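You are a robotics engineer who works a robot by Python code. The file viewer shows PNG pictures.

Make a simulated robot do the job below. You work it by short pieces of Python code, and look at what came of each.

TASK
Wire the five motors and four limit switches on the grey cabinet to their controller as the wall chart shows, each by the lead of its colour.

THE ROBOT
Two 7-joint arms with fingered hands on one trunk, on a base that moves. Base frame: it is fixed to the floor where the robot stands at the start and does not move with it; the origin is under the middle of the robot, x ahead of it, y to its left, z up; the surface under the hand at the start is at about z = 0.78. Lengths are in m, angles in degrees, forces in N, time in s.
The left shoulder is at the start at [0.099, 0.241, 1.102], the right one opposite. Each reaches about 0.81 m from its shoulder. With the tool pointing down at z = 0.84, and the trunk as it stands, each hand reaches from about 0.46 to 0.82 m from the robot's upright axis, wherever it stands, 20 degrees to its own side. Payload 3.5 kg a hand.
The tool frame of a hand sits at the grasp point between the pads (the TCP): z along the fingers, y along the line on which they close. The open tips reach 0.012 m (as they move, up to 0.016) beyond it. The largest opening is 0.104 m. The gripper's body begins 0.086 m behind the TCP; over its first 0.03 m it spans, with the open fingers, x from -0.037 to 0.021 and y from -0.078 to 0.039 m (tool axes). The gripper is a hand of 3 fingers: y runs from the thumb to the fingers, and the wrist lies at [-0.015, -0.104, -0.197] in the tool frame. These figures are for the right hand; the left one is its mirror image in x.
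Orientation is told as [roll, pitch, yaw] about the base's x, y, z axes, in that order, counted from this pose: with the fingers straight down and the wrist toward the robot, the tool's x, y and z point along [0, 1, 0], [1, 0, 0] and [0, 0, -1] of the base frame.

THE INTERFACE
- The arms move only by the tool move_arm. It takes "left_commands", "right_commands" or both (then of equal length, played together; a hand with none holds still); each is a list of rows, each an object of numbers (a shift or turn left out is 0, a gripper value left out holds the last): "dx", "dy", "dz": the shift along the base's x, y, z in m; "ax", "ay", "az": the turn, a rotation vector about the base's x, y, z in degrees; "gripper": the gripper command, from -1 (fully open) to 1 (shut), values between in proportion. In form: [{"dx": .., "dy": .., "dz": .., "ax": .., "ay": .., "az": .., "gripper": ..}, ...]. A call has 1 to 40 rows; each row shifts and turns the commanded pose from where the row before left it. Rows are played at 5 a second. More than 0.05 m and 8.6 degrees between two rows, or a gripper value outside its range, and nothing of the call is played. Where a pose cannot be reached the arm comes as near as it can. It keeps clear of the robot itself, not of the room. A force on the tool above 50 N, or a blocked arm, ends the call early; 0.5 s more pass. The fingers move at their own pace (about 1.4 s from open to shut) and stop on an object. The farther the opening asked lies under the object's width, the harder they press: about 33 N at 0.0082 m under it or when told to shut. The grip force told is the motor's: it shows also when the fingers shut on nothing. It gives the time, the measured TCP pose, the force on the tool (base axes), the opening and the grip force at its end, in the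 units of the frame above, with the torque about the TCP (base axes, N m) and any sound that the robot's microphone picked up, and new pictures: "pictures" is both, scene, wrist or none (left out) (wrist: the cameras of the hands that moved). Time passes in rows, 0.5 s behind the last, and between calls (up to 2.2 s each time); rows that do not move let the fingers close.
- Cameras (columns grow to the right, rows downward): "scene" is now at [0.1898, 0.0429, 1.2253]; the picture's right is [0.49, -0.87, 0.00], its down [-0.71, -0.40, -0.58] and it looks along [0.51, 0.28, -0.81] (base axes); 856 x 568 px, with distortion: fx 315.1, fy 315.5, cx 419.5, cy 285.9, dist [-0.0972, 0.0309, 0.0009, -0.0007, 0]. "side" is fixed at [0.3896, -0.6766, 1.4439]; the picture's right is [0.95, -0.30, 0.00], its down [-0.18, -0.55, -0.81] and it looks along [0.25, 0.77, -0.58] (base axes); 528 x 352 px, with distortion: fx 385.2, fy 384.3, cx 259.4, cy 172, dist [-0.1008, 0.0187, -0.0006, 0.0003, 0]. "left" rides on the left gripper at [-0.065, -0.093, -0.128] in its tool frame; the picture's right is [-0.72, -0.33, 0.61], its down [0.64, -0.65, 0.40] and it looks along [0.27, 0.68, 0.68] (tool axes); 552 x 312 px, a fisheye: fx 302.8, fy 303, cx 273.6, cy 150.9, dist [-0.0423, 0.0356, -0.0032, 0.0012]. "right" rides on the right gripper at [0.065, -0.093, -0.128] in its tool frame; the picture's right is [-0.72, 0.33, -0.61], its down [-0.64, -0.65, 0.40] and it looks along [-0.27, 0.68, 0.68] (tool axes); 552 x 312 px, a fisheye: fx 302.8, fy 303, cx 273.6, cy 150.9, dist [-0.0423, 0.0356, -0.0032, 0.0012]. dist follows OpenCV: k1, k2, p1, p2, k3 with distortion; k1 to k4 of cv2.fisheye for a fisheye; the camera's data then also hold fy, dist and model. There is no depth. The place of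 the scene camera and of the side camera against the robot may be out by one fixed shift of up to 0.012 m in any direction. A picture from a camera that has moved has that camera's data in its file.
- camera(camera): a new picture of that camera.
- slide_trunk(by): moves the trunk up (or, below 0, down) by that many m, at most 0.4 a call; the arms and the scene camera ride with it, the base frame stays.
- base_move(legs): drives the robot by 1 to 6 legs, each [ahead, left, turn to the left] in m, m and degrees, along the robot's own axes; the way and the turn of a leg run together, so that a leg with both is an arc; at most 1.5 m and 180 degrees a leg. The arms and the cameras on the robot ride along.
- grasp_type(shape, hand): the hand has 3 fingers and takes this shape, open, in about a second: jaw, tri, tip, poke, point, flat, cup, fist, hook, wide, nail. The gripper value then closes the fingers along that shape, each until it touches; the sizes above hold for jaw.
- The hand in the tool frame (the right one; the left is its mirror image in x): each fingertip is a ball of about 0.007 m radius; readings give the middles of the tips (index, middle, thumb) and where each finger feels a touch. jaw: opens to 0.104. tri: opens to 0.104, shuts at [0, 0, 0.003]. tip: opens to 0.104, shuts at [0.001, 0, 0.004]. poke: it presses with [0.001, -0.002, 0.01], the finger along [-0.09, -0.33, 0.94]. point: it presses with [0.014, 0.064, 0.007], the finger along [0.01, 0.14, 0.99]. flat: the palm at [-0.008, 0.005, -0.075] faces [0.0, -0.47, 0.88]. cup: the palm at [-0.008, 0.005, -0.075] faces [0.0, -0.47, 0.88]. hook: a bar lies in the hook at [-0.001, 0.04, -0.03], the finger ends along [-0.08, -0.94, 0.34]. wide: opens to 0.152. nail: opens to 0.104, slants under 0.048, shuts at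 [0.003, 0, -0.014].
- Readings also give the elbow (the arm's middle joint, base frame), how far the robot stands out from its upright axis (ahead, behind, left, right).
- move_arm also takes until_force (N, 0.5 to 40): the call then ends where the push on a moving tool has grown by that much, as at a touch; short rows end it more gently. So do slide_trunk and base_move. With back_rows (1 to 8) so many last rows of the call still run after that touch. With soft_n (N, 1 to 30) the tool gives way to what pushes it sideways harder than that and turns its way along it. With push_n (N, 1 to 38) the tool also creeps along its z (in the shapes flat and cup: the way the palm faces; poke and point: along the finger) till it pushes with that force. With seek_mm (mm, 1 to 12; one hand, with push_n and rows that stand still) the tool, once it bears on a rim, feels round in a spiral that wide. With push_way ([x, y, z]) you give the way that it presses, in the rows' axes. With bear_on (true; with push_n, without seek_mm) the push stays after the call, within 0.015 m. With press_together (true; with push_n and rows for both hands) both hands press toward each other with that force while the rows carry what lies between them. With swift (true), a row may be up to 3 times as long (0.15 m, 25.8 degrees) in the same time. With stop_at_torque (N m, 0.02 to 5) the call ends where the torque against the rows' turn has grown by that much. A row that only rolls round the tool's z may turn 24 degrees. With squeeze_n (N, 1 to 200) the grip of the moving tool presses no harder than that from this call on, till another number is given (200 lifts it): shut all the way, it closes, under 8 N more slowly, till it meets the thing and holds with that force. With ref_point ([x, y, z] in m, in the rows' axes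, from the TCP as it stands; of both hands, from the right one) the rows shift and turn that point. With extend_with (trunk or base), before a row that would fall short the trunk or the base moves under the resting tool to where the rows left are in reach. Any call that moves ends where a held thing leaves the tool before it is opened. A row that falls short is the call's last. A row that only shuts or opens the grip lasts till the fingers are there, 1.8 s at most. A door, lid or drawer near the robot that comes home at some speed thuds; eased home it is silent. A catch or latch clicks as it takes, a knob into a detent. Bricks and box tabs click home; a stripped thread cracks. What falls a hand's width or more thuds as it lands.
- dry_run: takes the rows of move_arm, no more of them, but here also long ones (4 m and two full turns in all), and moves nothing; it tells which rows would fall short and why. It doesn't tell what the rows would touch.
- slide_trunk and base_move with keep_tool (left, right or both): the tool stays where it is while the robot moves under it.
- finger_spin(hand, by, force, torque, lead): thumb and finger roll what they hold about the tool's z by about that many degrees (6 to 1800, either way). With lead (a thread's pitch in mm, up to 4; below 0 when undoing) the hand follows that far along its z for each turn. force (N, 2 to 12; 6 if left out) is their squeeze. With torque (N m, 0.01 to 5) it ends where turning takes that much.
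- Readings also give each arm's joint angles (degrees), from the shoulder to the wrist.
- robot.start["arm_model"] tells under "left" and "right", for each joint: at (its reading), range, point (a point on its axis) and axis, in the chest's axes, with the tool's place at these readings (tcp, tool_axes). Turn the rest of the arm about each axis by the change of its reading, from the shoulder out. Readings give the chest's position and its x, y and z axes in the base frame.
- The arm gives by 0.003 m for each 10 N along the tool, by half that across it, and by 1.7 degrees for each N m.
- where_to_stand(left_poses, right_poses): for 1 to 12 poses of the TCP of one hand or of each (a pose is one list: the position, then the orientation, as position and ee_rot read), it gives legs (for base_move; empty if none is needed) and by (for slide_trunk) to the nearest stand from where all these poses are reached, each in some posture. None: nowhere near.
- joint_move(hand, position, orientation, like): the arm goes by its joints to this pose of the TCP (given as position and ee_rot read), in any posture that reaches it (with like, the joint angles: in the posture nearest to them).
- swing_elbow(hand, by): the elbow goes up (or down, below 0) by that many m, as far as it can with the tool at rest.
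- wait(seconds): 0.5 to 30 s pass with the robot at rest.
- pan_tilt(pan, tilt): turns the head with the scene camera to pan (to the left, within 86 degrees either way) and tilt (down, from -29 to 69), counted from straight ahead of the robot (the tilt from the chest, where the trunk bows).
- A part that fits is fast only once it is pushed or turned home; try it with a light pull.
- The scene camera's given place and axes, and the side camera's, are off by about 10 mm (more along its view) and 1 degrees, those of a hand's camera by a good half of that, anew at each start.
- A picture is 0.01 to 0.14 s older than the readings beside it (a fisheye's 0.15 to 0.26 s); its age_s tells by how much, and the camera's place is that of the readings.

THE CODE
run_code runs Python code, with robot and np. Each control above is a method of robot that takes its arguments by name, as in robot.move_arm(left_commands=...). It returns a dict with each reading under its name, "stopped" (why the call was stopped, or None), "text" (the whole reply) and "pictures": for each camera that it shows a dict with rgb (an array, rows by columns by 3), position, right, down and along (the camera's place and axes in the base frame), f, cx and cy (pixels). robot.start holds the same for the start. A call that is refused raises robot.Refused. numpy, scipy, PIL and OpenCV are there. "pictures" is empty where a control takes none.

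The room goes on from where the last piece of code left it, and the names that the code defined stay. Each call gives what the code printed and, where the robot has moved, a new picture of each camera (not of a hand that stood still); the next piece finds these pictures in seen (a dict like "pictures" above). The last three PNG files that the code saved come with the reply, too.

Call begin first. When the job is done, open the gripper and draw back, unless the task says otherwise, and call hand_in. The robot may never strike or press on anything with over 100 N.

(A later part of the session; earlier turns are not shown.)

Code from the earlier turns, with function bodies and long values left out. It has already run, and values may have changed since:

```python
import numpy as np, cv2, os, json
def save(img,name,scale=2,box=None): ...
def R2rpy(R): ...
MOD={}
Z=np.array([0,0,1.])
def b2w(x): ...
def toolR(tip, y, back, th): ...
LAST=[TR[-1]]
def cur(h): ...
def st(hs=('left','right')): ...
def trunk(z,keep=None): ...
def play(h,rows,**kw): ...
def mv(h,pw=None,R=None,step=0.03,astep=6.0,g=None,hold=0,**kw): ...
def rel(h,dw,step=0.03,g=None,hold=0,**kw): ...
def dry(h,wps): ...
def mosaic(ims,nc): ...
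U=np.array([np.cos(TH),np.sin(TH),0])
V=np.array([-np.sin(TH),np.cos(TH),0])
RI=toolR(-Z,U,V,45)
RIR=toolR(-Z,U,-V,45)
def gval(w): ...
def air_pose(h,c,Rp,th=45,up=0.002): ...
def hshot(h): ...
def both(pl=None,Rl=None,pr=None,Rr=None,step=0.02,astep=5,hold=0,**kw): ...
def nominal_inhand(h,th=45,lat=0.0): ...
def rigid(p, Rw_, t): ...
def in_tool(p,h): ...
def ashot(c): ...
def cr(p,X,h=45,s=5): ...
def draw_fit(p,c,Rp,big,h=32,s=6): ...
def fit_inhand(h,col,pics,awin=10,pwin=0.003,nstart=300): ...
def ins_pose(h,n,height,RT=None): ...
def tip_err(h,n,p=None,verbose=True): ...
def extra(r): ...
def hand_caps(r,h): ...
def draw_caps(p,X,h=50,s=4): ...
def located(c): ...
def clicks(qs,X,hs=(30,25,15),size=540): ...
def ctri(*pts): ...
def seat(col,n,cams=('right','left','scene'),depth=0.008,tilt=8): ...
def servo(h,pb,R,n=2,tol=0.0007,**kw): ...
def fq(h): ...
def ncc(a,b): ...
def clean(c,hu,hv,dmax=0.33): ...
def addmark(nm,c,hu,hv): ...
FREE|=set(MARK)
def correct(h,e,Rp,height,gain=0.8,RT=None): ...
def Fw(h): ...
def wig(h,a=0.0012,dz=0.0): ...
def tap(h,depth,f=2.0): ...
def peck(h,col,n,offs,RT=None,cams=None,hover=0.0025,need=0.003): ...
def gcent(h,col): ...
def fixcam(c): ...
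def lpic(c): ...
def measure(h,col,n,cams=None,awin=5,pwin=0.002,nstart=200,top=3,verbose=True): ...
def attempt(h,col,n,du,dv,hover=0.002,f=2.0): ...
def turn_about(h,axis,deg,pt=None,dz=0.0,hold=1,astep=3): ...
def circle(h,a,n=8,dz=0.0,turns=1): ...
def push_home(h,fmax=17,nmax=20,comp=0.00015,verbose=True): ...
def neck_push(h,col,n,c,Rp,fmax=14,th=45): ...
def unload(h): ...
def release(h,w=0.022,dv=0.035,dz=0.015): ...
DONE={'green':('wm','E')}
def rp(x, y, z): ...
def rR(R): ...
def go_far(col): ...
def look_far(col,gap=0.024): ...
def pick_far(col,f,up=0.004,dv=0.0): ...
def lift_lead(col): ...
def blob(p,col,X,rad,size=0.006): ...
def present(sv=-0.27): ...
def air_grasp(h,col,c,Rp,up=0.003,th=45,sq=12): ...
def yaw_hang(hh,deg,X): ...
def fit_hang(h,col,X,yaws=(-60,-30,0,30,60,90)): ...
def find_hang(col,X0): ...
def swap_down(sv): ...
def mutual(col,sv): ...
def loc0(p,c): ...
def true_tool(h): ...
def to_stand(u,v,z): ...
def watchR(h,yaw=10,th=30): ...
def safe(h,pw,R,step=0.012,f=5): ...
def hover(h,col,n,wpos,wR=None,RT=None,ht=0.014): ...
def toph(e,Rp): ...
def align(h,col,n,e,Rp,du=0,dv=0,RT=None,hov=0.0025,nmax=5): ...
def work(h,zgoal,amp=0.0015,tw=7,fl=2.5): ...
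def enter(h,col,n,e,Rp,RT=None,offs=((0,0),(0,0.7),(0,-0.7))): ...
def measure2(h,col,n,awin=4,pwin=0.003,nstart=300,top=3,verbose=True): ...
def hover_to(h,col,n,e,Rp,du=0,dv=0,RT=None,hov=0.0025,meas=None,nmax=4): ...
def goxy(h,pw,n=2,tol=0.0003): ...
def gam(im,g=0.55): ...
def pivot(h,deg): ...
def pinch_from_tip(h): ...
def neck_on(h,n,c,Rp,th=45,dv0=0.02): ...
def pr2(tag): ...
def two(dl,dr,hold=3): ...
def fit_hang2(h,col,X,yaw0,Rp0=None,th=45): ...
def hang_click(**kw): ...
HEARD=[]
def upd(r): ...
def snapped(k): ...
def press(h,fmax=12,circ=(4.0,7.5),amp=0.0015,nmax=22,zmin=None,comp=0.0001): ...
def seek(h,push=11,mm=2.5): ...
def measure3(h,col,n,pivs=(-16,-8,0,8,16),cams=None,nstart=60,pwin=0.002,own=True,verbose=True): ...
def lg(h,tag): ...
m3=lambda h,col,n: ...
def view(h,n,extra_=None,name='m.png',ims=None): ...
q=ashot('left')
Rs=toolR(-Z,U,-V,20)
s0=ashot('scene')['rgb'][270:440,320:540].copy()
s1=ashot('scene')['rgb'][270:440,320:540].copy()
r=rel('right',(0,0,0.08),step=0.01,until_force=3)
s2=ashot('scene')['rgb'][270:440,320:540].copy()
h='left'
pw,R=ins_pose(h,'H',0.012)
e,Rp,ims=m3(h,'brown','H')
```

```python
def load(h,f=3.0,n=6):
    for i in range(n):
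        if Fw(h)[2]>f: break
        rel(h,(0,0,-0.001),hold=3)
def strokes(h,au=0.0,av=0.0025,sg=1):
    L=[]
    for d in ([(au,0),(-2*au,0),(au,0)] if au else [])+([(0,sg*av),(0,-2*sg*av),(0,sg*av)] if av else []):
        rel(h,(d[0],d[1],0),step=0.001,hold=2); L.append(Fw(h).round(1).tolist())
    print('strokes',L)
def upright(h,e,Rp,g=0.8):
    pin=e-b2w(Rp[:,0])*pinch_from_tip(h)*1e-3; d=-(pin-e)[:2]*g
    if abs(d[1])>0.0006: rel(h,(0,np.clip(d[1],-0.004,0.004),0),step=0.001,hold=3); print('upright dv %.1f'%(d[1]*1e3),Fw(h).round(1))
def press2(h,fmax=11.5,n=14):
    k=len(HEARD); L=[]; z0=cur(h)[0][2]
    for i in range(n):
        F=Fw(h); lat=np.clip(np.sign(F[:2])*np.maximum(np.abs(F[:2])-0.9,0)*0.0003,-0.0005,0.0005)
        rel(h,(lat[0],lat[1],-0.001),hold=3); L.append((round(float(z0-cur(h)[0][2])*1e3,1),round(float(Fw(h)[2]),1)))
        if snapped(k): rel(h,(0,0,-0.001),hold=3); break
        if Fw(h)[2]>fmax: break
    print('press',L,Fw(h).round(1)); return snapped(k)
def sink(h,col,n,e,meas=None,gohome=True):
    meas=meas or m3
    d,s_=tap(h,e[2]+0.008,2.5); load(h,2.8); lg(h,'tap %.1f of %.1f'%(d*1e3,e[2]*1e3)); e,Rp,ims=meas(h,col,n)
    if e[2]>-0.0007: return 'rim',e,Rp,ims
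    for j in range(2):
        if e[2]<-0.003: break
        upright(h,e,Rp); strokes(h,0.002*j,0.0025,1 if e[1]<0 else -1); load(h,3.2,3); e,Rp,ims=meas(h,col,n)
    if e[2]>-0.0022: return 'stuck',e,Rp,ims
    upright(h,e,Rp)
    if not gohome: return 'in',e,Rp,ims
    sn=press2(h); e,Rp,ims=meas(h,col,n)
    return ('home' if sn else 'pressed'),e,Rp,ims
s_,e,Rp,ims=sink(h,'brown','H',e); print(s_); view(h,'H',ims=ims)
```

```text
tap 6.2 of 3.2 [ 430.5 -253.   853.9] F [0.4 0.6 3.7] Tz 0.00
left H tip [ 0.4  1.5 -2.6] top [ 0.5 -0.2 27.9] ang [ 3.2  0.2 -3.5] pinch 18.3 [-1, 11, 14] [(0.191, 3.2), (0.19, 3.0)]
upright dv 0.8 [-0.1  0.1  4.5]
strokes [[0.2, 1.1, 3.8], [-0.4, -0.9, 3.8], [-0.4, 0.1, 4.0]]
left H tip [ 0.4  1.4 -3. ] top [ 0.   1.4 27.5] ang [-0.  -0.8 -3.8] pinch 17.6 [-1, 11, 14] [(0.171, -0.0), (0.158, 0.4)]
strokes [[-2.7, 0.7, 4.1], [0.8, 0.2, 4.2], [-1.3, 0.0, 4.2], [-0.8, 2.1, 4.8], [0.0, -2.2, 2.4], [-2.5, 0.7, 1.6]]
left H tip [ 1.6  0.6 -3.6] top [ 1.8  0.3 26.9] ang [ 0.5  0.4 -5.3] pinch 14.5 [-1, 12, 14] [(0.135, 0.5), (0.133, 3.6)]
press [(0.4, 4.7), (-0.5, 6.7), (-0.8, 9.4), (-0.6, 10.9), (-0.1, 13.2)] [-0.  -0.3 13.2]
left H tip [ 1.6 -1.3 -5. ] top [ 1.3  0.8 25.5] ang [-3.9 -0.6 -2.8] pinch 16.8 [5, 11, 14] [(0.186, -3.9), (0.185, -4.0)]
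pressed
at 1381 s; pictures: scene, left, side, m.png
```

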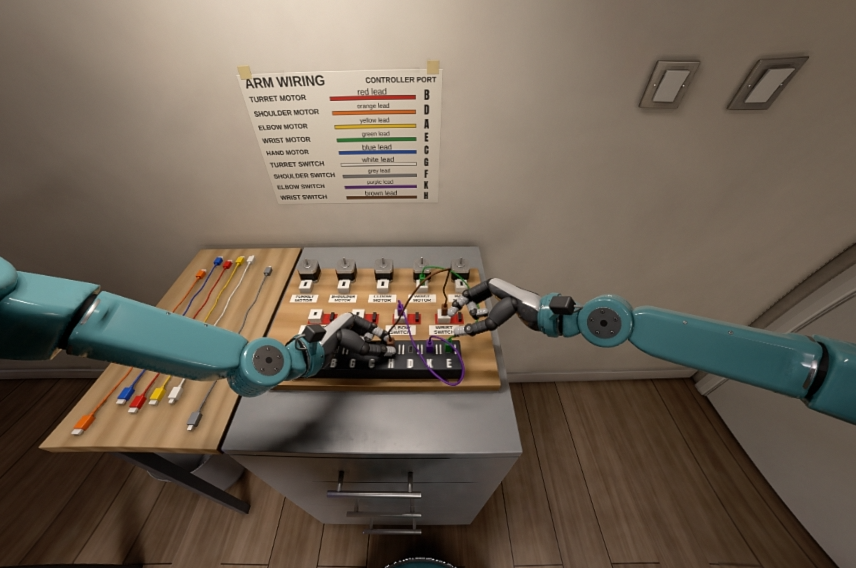

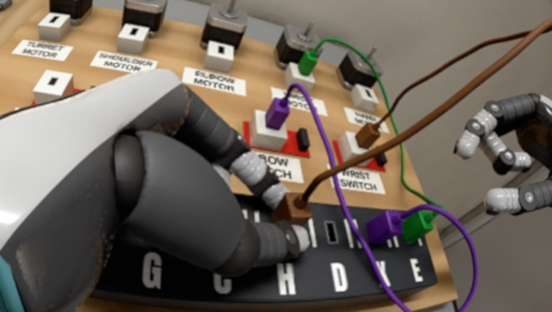

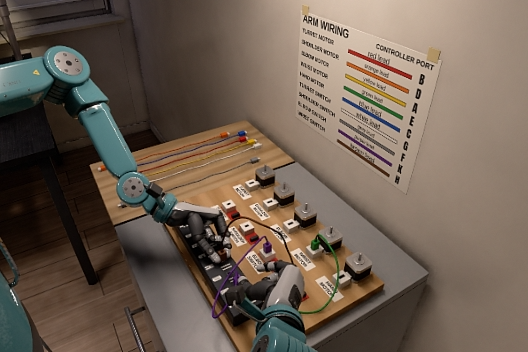

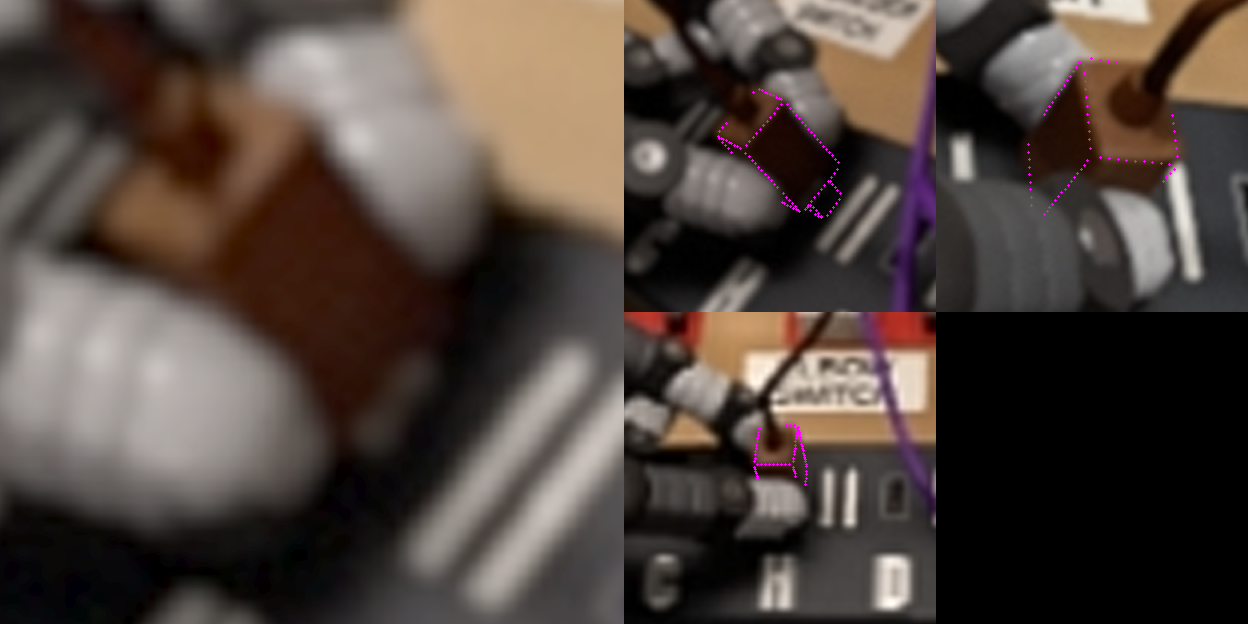

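```python
def wrench(h,n=4):
    T=[];F=[]
    for i in range(n):
        r=upd(robot.wait(seconds=0.5)); T.append(b2w(r[h+'_torque'])); F.append(Fw(h))
    T=np.mean(T,0); F=np.mean(F,0); print('F',F.round(1),'T',T.round(3),'load at (u,v) mm',(np.array([-T[1]-0.02*F[0],T[0]-0.02*F[1]])/max(F[2],0.5)*1e3).round(0))
wrench('left'); print(LAST[0]['left_touch'],LAST[0]['left_ee_rot'])
print([( (b2w(a)*1e3).round(0).tolist(),(b2w(b)*1e3).round(0).tolist(),r_) for a,b,r_ in hand_caps(LAST[0],'left')])
```

```text
F [-0.7 -1.2 13. ] T [-0.047  0.062 -0.028] load at (u,v) mm [-4. -2.]
[[-0.0002, 0.002, 0.0043], None, [0.0025, -0.013, 0.0041]] [-60.5, 11.2, 23.1]
[([437.0, -254.0, 847.0], [448.0, -236.0, 853.0], 0.0075), ([448.0, -233.0, 855.0], [456.0, -207.0, 866.0], 0.009), ([414.0, -257.0, 852.0], [399.0, -249.0, 860.0], 0.0082), ([399.0, -249.0, 860.0], [391.0, -228.0, 874.0], 0.0092), ([391.0, -219.0, 879.0], [398.0, -187.0, 894.0], 0.016), ([424.0, -197.0, 872.0], [448.0, -193.0, 867.0], 0.008)]
at 1383 s; pictures: scene, side
```

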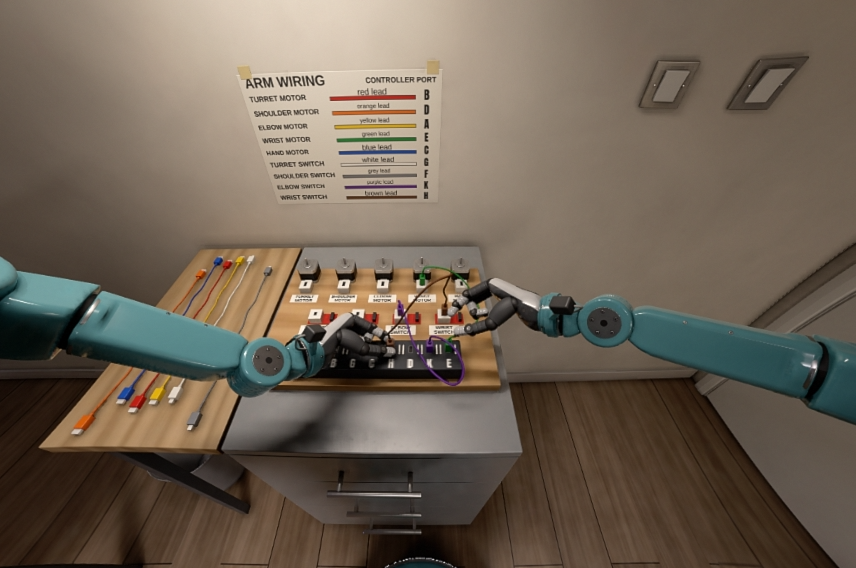

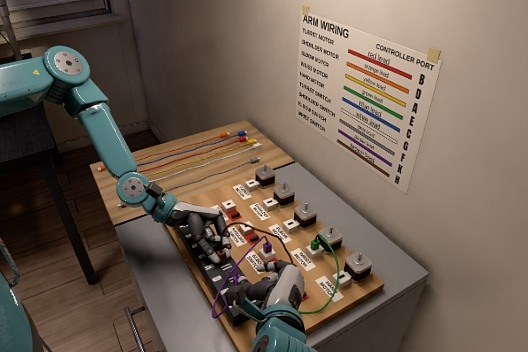

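```python
for i in range(6):
    if Fw(h)[2]<7.5: break
    rel(h,(0,0,0.001),hold=2)
lg(h,'eased'); k=len(HEARD)
turn_about(h,Z,4,hold=3); lg(h,'tw4'); turn_about(h,Z,4,hold=3); lg(h,'tw8'); turn_about(h,Z,-3,hold=3); lg(h,'tw5')
strokes(h,0.0015,0.002,-1); lg(h,'st')
e,Rp,ims=m3(h,'brown','H'); view(h,'H',ims=ims)
```

```text
eased [ 430.5 -252.1  850.1] F [-0.1 -1.1  5.1] Tz 0.03
tw4 [ 430.9 -252.2  849.5] F [-0.2 -1.9  5.4] Tz -0.02
tw8 [ 430.4 -252.2  849.4] F [ 0.3 -2.5  4.6] Tz -0.08
tw5 [ 429.9 -252.2  849.2] F [-0.7 -1.7  5.1] Tz -0.03
strokes [[-1.7, -1.6, 3.8], [2.6, -2.7, 4.4], [0.4, -1.8, 5.3], [-0.1, -0.7, 5.4], [0.3, -4.6, 4.9], [0.4, -3.1, 4.0]]
st [ 429.5 -252.7  848.8] F [ 0.4 -3.1  4. ] Tz -0.04
left H tip [-0.3 -0.7 -6.6] top [-0.2  1.4 23.8] ang [-3.9  0.  -0.5] pinch 17.0 [5, 13, 15] [(0.183, -3.9), (0.173, -4.0)]
at 1395 s; pictures: scene, left, side, m.png
```

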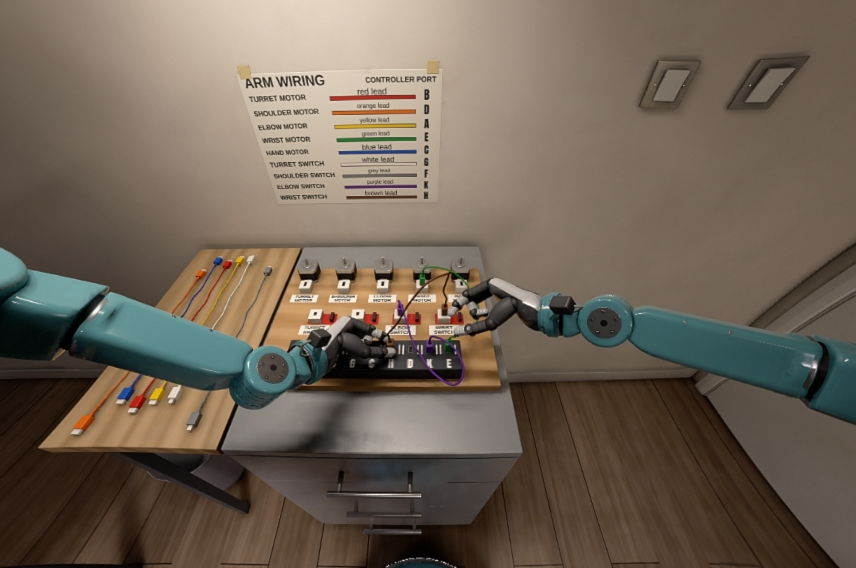

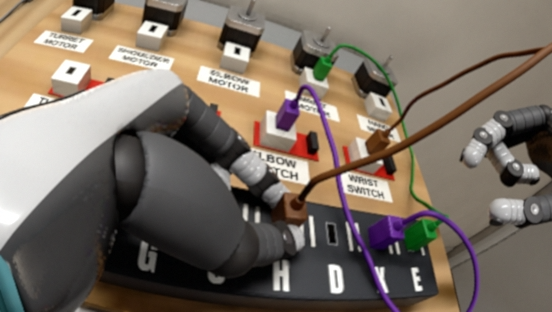

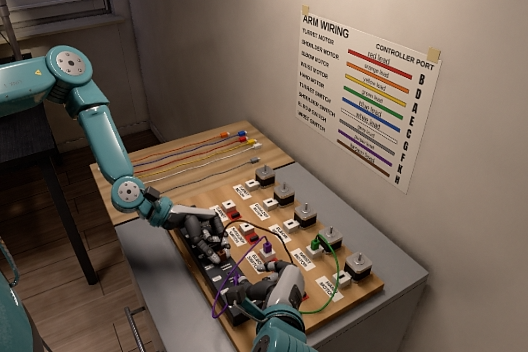

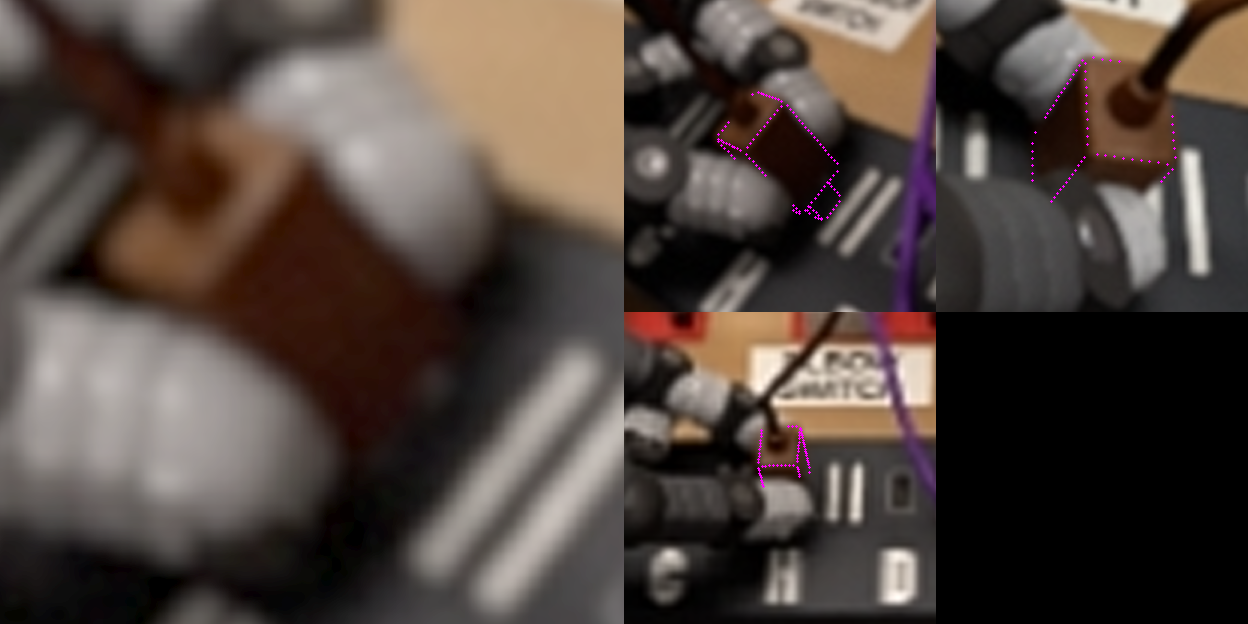

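```python
rel(h,(0,-0.0018,0),step=0.001,hold=3); lg(h,'null')
sn=press2(h,fmax=12); print(sn); lg(h,'end')
```

```text
null [ 429.2 -252.6  849.1] F [-0.3 -0.4  5.7] Tz -0.04
press [(0.4, 7.6), (0.3, 7.5), (0.6, 9.6), (1.5, 11.8), (1.8, 11.9), (2.0, 12.9)] [-0.4  0.5 12.9]
False
end [ 430.  -252.7  847.1] F [-0.4  0.5 12.9] Tz -0.07
at 1402 s; pictures: scene, side
```

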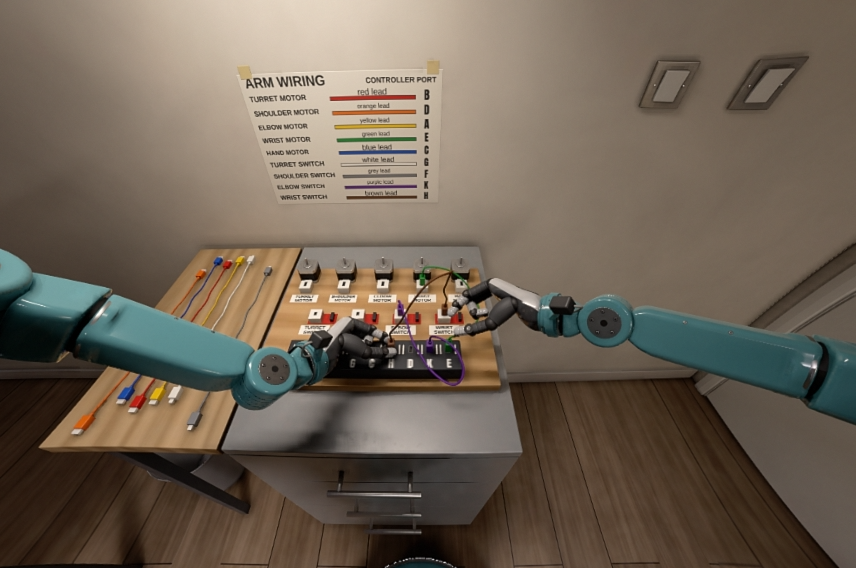

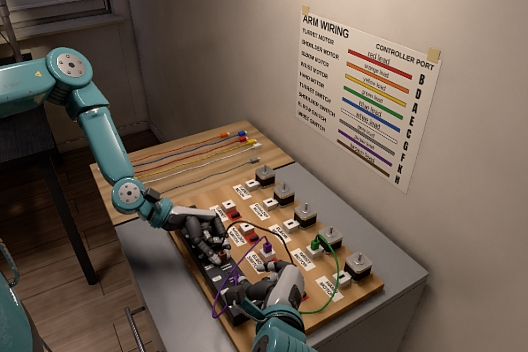

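```python
release('left',dv=0.035,dz=0.02); mv('left',(0.427,-0.205,0.895),RI,hold=3)
c,Rp,ims=seat('brown','H',depth=0.0065); save(mosaic(ims,3),'m.png',1.3)
```

```text
brown H top mm [ 0.3  0.6 23.6] ang [-2.5 -0.1 -0.2] score [0.245, 0.245, 0.245]
at 1410 s; pictures: scene, left, side, m.png
```

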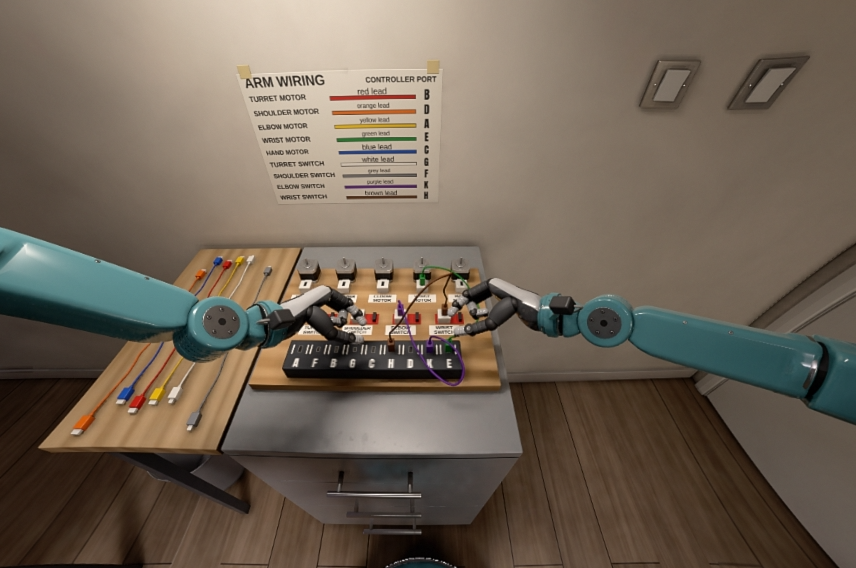

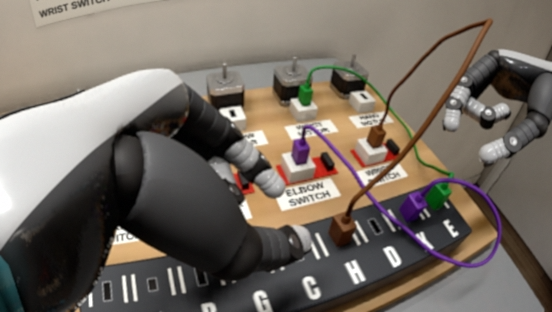

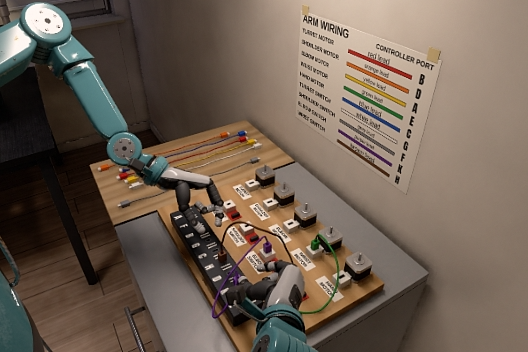

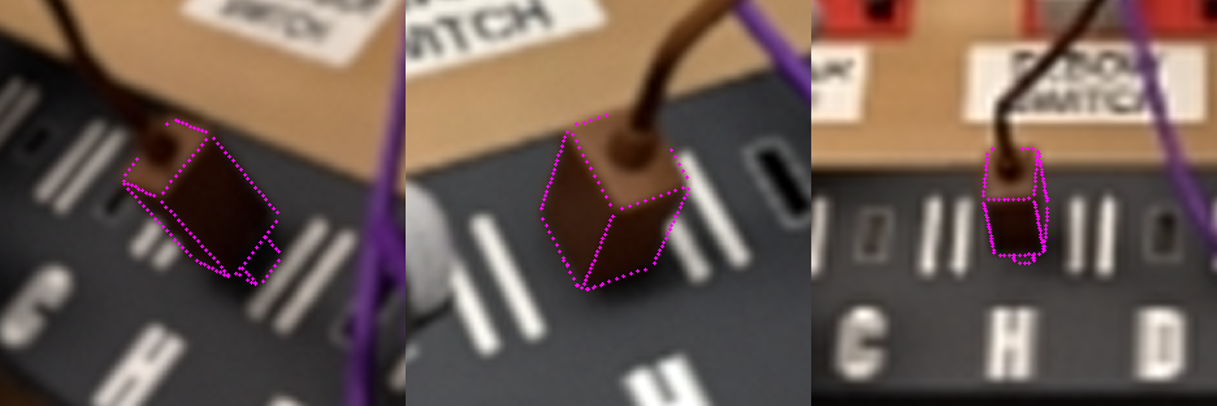

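```python
sn=neck_push('left','brown','H',c,Rp,fmax=14,th=48); print(sn)
if sn: rel('left',(0,0,-0.001),hold=3); lg('left','more')
release('left',w=0.018); mv('left',(0.427,-0.205,0.895),RI,hold=3)
c,Rp,ims=seat('brown','H'); c2,Rp2,ims2=seat('brown','ws',cams=('left','scene')); save(mosaic(ims+ims2,3),'m.png',1.2)
```

```text
left p [ 0.4247 -0.2526  0.8764] F [ 0.2 -0.2  2.8] gap 0.0001 grip 7.5 tips [-0.0008, 0.0039, 0.0044] [0.0004, -0.0085, 0.0047] touch None
[ 0.4241 -0.2544  0.8769] F [ 0.2 -0.3  3.6] gap 0.0001 grip 8.0 x -0.0008 0.0004 
  >> heard: snap
push [4.9, 7.2, 8.9, 11.1, 11.4, 11.7, ['heard: snap']]
[ 0.4249 -0.2532  0.8743] F [-0.9  0.4 11.7] gap 0.0001 grip 8.3 x -0.0023 0.0004 ['heard: snap']
True
more [ 424.9 -253.2  874.1] F [-1.   0.3 13.1] Tz 0.03
brown H top mm [-1.7  0.3 21.9] ang [-1.7 -5.1 -2.4] score [0.202, 0.2, 0.2]
brown ws top mm [-2.1  0.6 23.4] ang [-4.2 -9.3 -4.4] score [0.356, 0.355, 0.355]
at 1433 s; pictures: scene, left, side, m.png
```

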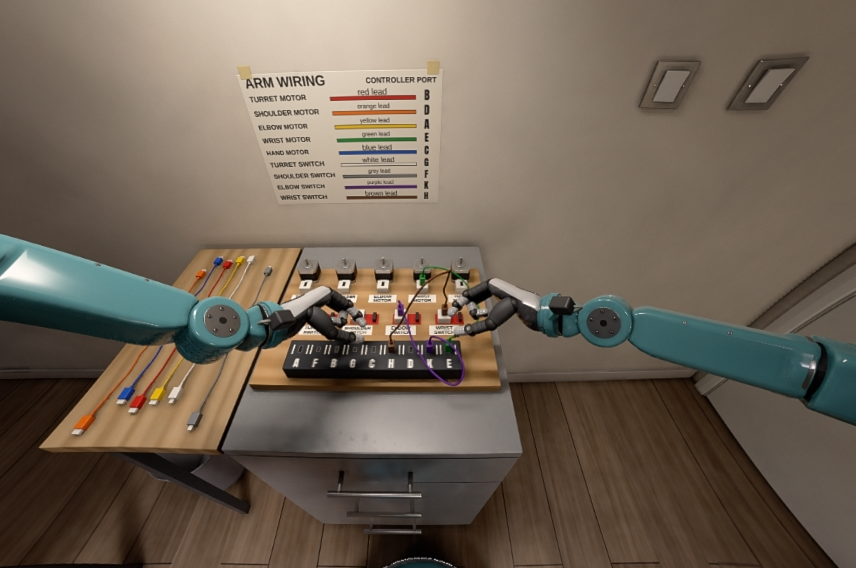

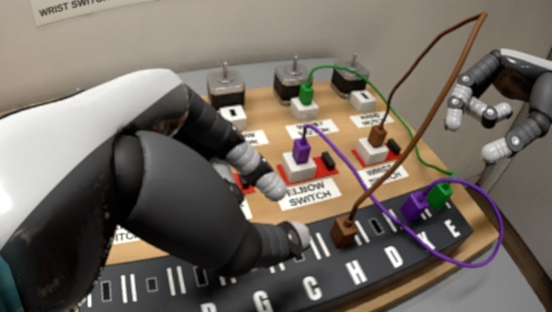

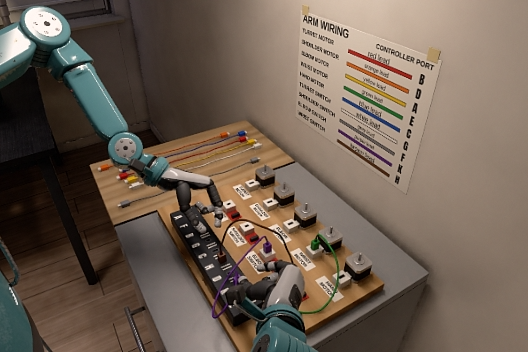

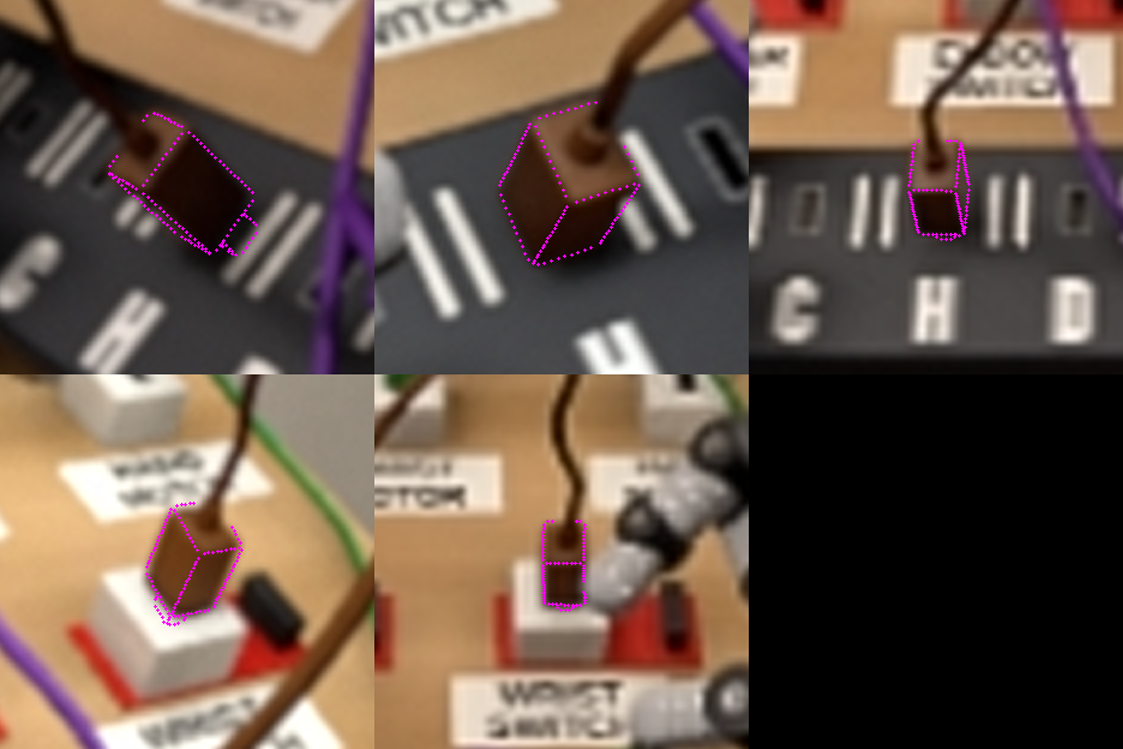

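```python
FREE.discard('H'); DONE['brown']=('ws','H')
mv('right',(0.46,-0.43,0.90),RIR,until_force=3); mv('right',(0.525,-0.41,0.875),RIR,until_force=3)
sn=neck_push('right','brown','ws',c2,Rp2,fmax=12,th=45); print(sn)
release('right',w=0.018); mv('right',(0.525,-0.44,0.88),watchR('right',th=35),hold=3)
c2,Rp2,ims2=seat('brown','ws'); save(mosaic(ims2,3),'m.png',1.3)
```

```text
right p [ 0.5236 -0.3596  0.8572] F [0.7 0.2 2.4] gap 0.0 grip 7.7 tips [0.0011, 0.0048, 0.0042] [-0.0006, -0.0063, 0.0039] touch None
[ 0.5256 -0.362   0.8581] F [-0.1  0.4  3.1] gap 0.0 grip 4.5 x 0.0011 -0.0003 
push [4.1, 7.3, 7.2, 8.6, 8.9, 10.3, 11.8, 12.8]
[ 0.5253 -0.3606  0.8559] F [-0.1  0.3 12.8] gap 0.0 grip 4.9 x 0.0017 -0.0002 
False
brown ws top mm [-0.9 -0.5 22.7] ang [ 0.7 -3.9  0.5] score [0.299, 0.298, 0.296]
at 1466 s; pictures: scene, right, side, m.png
```

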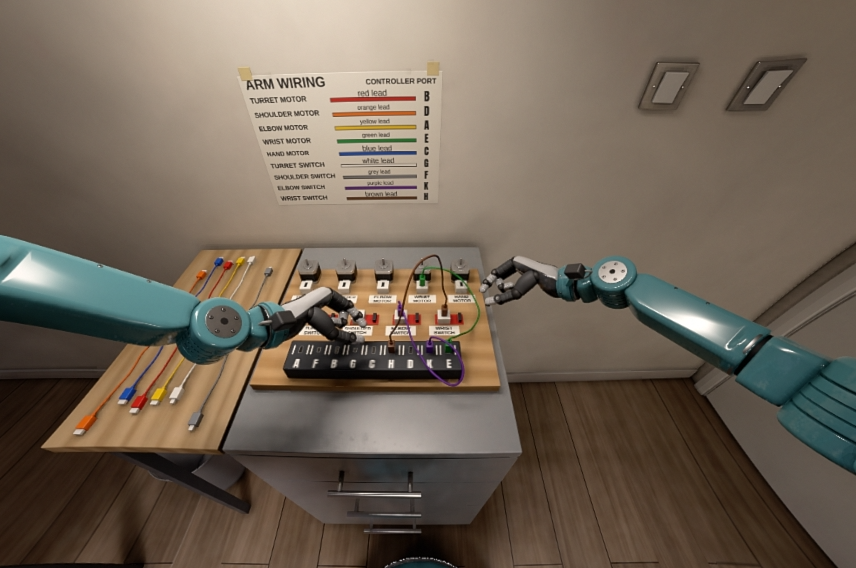

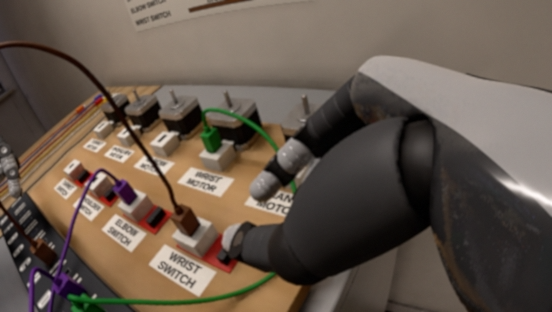

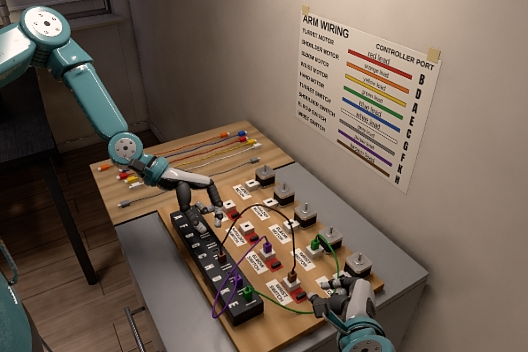

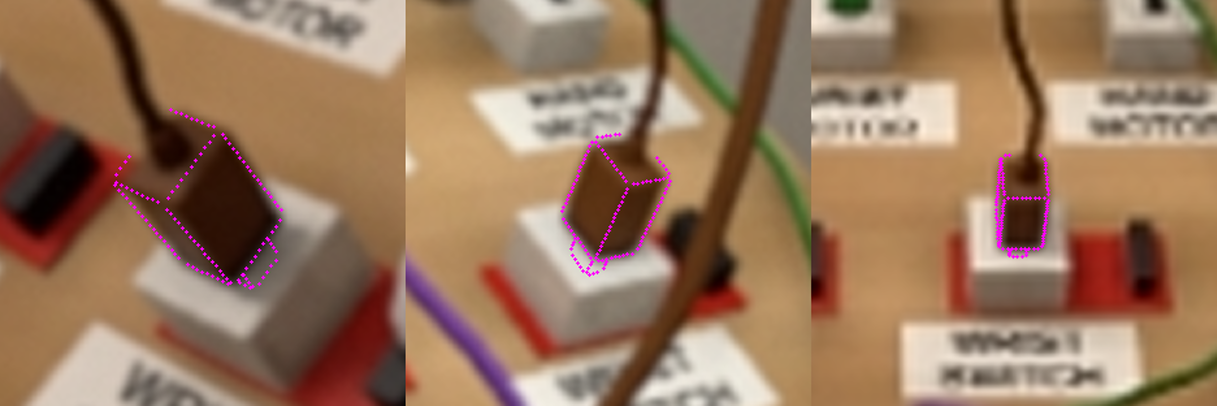

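```python
both((0.43,-0.13,0.98),RI,(0.52,-0.50,0.98),RIR); both((0.42,-0.08,1.06),RI,(0.40,-0.55,1.06),RIR)
go_far('orange'); f=look_far('orange',0.022); print(f)
```

```text
!! left off by [-0.0008 -0.0199 -0.0236] 0.4
!! right off by [ 0.0006  0.0111 -0.0186] 2.6
!! left off by [ 0.0099 -0.0655 -0.0988] 0.9
!! right off by [ 0.1075  0.0527 -0.0878] 2.3
!! left off by [ 0.0594 -0.0752 -0.105 ] 1.6
!! right off by [ 0.1778  0.0999 -0.1328] 1.9
!! off by [-0.1125 -0.184  -0.1008] 103.0
left w [0.4987 0.0808 0.8418] rot [-42.6, 1.7, -10.9] F [-0.7 -0.3 -0.2] gap 0.0174 grip 0.1 q [126, 56, -147, 115, 163, 6, -14] elb [0.38 0.45 1.16]
right w [ 0.4056 -0.2894  0.9079] rot [46.4, 0.0, -5.8] F [-0.1  0.2  0.8] gap 0.0163 grip 0.0 q [44, 55, -26, 109, 78, -52, 44] elb [-0.01 -0.43  0.96]
stand [ -0.0456   0.0906 -20.1276   1.11  ] t 1478.0
left hand would fall short: row 1 (row 1: joint 3, 5 at its end (1 is at the shoulder); short by 0.067 m and 24.0 degrees; another posture of the arm reaches the last pose; with extend_with the robot looks for a place from which the rows are in reach)
left fingertips at the last pose, as now bent (base frame): [[0.612, 0.403, 0.786], [0.578, 0.415, 0.829], [0.603, 0.435, 0.787]]
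None
at 1478 s; pictures: scene, right, left, side
```

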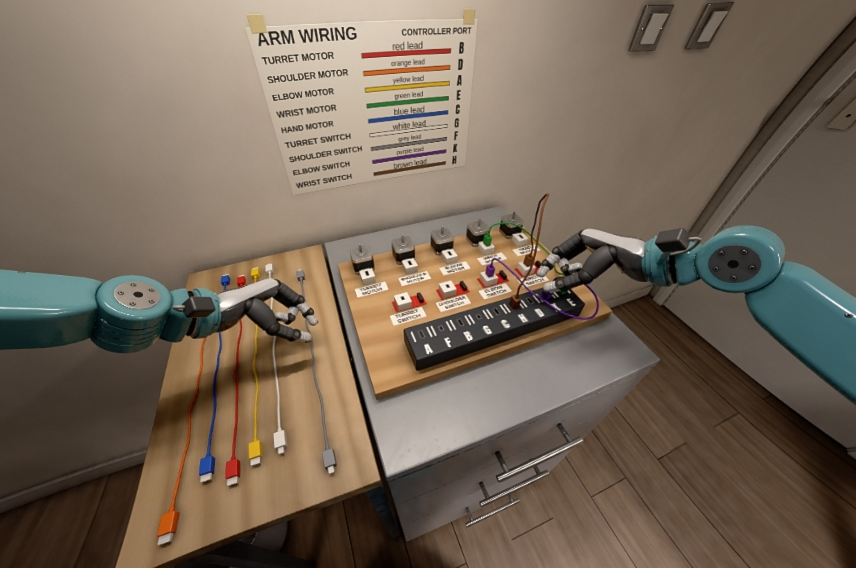

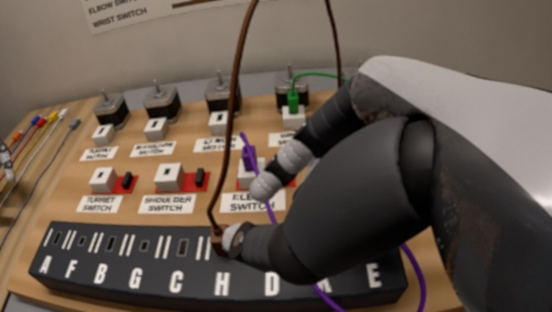

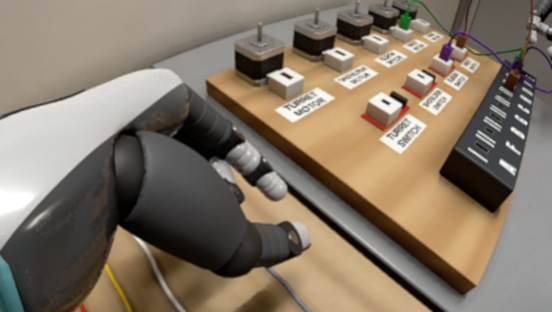

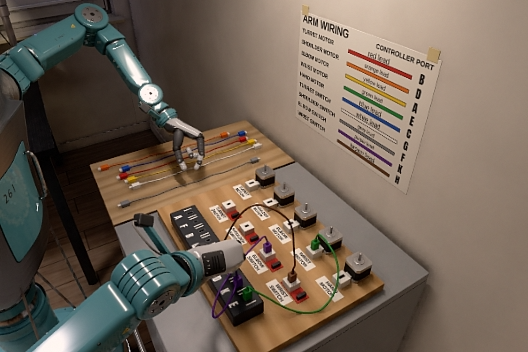

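```python
r=trunk(1.27); st()
_both0=both
def both(pl=None,Rl=None,pr=None,Rr=None,**kw):
    r=_both0(pl,Rl,pr,Rr,**kw)
    for h_,pw in(('left',pl),('right',pr)):
        if pw is not None and np.linalg.norm(b2w(cur(h_)[0])-np.array(pw))>0.015: raise RuntimeError('both: %s fell short'%h_)
    return r
_mv0=mv
def mv(h,pw=None,R=None,*a,**kw):
    r=_mv0(h,pw,R,*a,**kw)
    if pw is not None and 'until_force' not in kw and np.linalg.norm(b2w(cur(h)[0])-np.array(pw))>0.02: raise RuntimeError('mv: %s fell short'%h)
    return r
r=upd(robot.swing_elbow(hand='left',by=-0.25)); st(['left']); print(extra(r))
print(MOD['left']['lo']*57.3,MOD['left']['hi']*57.3)
```

```text
left w [0.4983 0.0787 1.    ] rot [-42.4, 1.7, -11.0] F [ 0.1 -0.1  0.3] gap 0.0174 grip 0.0 q [111, 52, -138, 103, 128, -1, 23] elb [0.35 0.45 1.3 ]
right w [ 0.4072 -0.2885  1.0661] rot [46.5, 0.1, -5.8] F [ 1.  -0.   0.5] gap 0.0163 grip 0.0 q [42, 45, -25, 96, 76, -59, 36] elb [-0.01 -0.39  1.1 ]
stand [ -0.0455   0.0906 -20.1276   1.2679] t 1480.6
left w [0.4986 0.0801 1.0006] rot [-42.5, 1.9, -11.1] F [-0.4 -0.3  0.7] gap 0.0174 grip 0.0 q [37, 49, -36, 103, 72, -50, 41] elb [0.28 0.46 1.1 ]
stand [ -0.0455   0.0906 -20.1276   1.2679] t 1483.5
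[]
[ -66.0049  -23.0017 -147.0108    2.0001 -164.0121 -115.0085 -172.0127] [170.0125 147.0108 147.0108 144.0106 164.0121 115.0085 172.0127]
at 1484 s; pictures: scene, right, left, side
```

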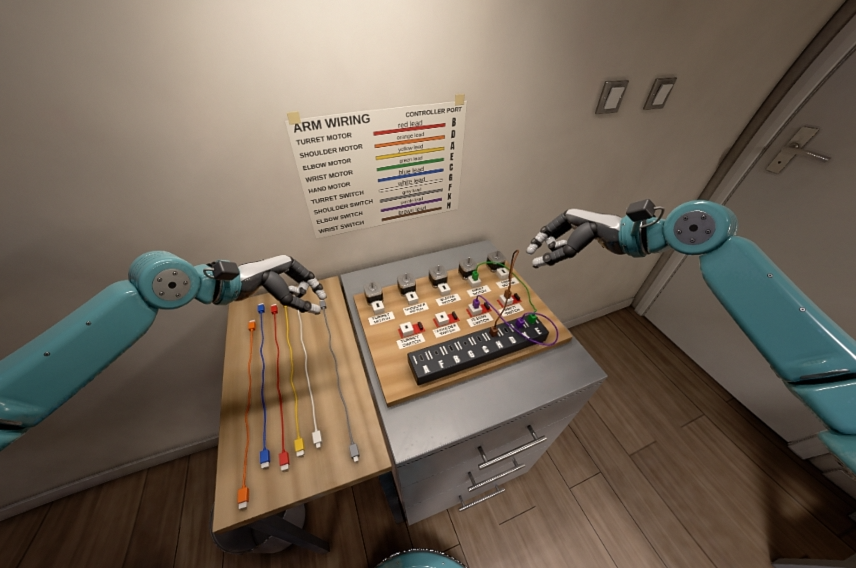

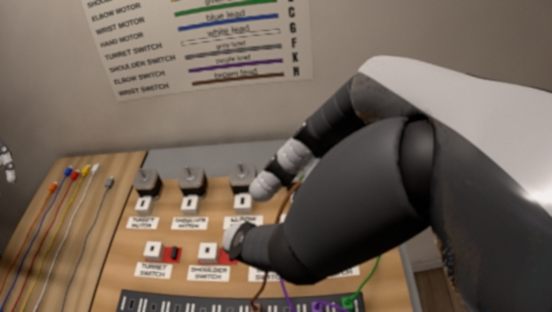

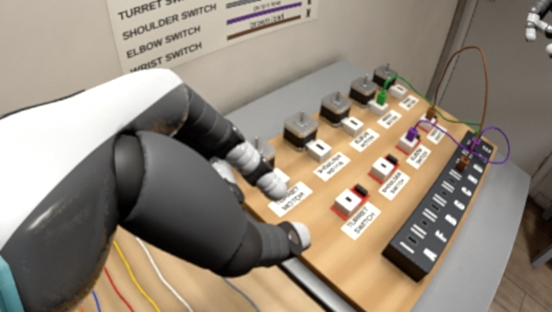

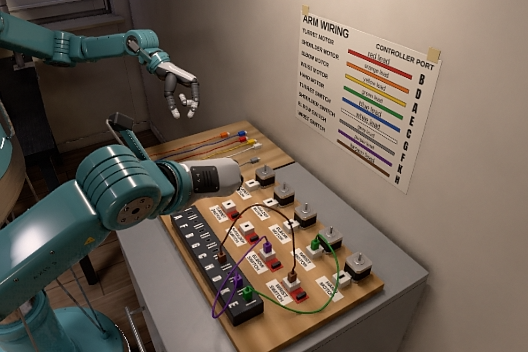

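```python
def fixelbow(hs=('left','right'),zmin=0.99):
    for h_ in hs:
        q=LAST[0][h_+'_joint angles']; z=LAST[0][h_+'_elbow'][2]
        if q[2]<-85 or abs(q[4])>135:
            by=max(-0.22,max(zmin,LAST[0]['chest position'][2]-0.16)-z)
            if by<-0.02: upd(robot.swing_elbow(hand=h_,by=float(by))); print('elbow',h_,np.round(q),'->',np.round(LAST[0][h_+'_joint angles']))
go_far('orange'); f=look_far('orange',0.022); print(f)
```

```text
left w [0.6003 0.2693 0.9905] rot [45.0, 0.0, -76.7] F [ 0.4  0.6 -0.2] gap 0.0174 grip 0.0 q [30, 81, -6, 116, 87, -49, -58] elb [0.27 0.55 1.07]
right w [ 0.2052 -0.3228  0.9618] rot [45.0, -0.3, -7.1] F [0.  0.1 0.8] gap 0.0163 grip 0.1 q [-9, 49, 45, 134, 95, -76, 35] elb [-0.17 -0.37  0.93]
stand [ -0.0478   0.0951 -20.5276   1.1126] t 1495.7
[ 0.3777  0.6919  0.2723 -3.7389] [ 0.3099  0.6925  0.271  -3.26  ]
left w [0.6896 0.271  0.8349] rot [45.0, -0.4, -76.7] F [ 0.4 -0.9  0.1] gap 0.0203 grip 0.0 q [37, 57, -19, 87, 82, -45, -86] elb [0.31 0.49 0.96]
stand [ -0.0477   0.095  -20.5276   1.1125] t 1499.0
[ 0.3438  0.6922  0.2716 -3.4995]
at 1499 s; pictures: scene, right, left, side, a.png
```

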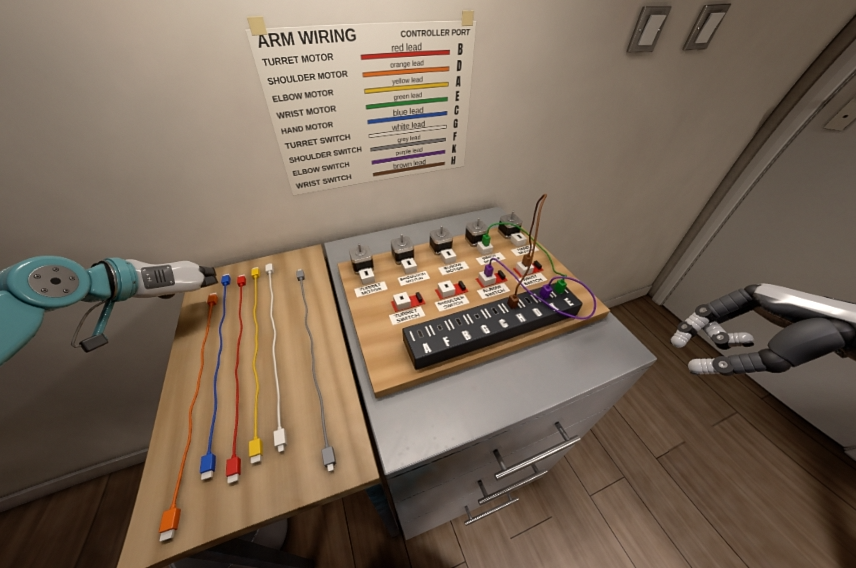

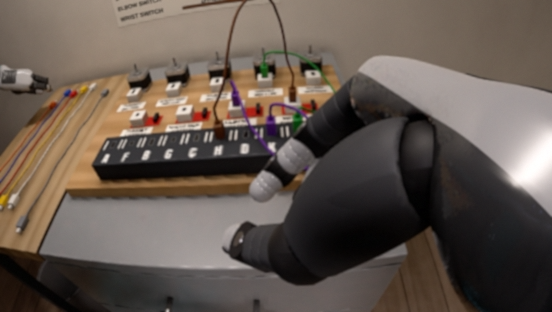

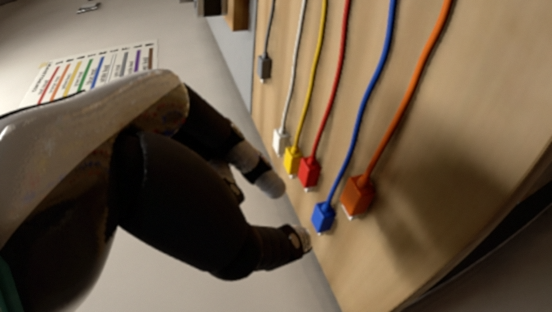

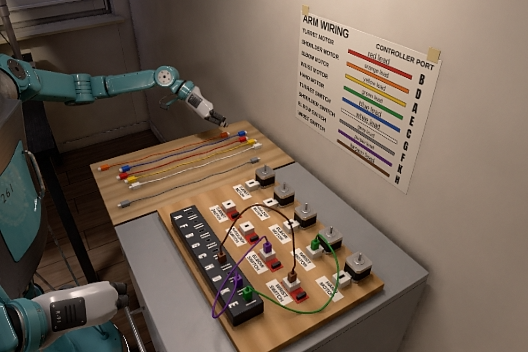

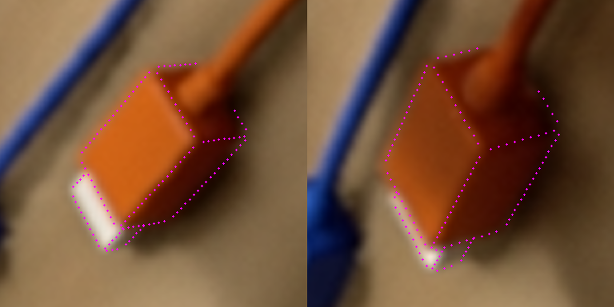

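```python
ok=pick_far('orange',f,up=0.004,dv=0); print(ok)
if ok:
    lift_lead('orange'); present(sv=-0.27); fq('left')
```

```text
left p [0.6861 0.2707 0.7904] F [0.  0.2 1.3] gap 0.0205 grip 0.0 tips [0.0007, 0.0182, 0.0038] [-0.0003, -0.0189, 0.0033] touch None
left p [0.6855 0.2722 0.8069] F [-0.   0.2  0.2] gap 0.0112 grip 5.1 tips [-0.001, 0.0126, 0.0036] [0.0, -0.0139, 0.0032] touch [[-0.0014, 0.0078, 0.004], None, [-0.0005, -0.0072, 0.0029]]
True
!! off by [0.0002 0.003  0.0033] 0.2
left p [0.4512 0.252  1.2933] F [ 0.  -0.2  0.3] gap 0.0128 grip 4.4 tips [-0.0014, 0.0116, 0.0035] [0.0004, -0.0145, 0.0022] touch [[-0.0014, 0.0074, 0.0038], None, [-0.0004, -0.0082, 0.0029]]
left w [ 0.329  -0.17    1.2799] rot [0.1, -0.3, 13.0] F [ 0.7 -0.4  0. ] gap 0.0134 grip 4.6 q [104, 26, -66, 98, 67, -103, 64] elb [0.14 0.08 1.35]
right w [ 0.3308 -0.4202  0.9805] rot [44.9, -0.2, 13.1] F [ 0.6 -0.4  0.2] gap 0.0277 grip 0.1 q [22, 32, -19, 103, 56, -55, 36] elb [-0.03 -0.66  1.05]
stand [-0.1789 -0.2693 -0.1276  1.2886] t 1538.7
[ 0.329  -0.17    1.2799] F [ 0.  -0.1 -0.2] gap 0.0134 grip 4.6 x -0.0006 -0.0006
at 1539 s; pictures: scene, right, left, side
```

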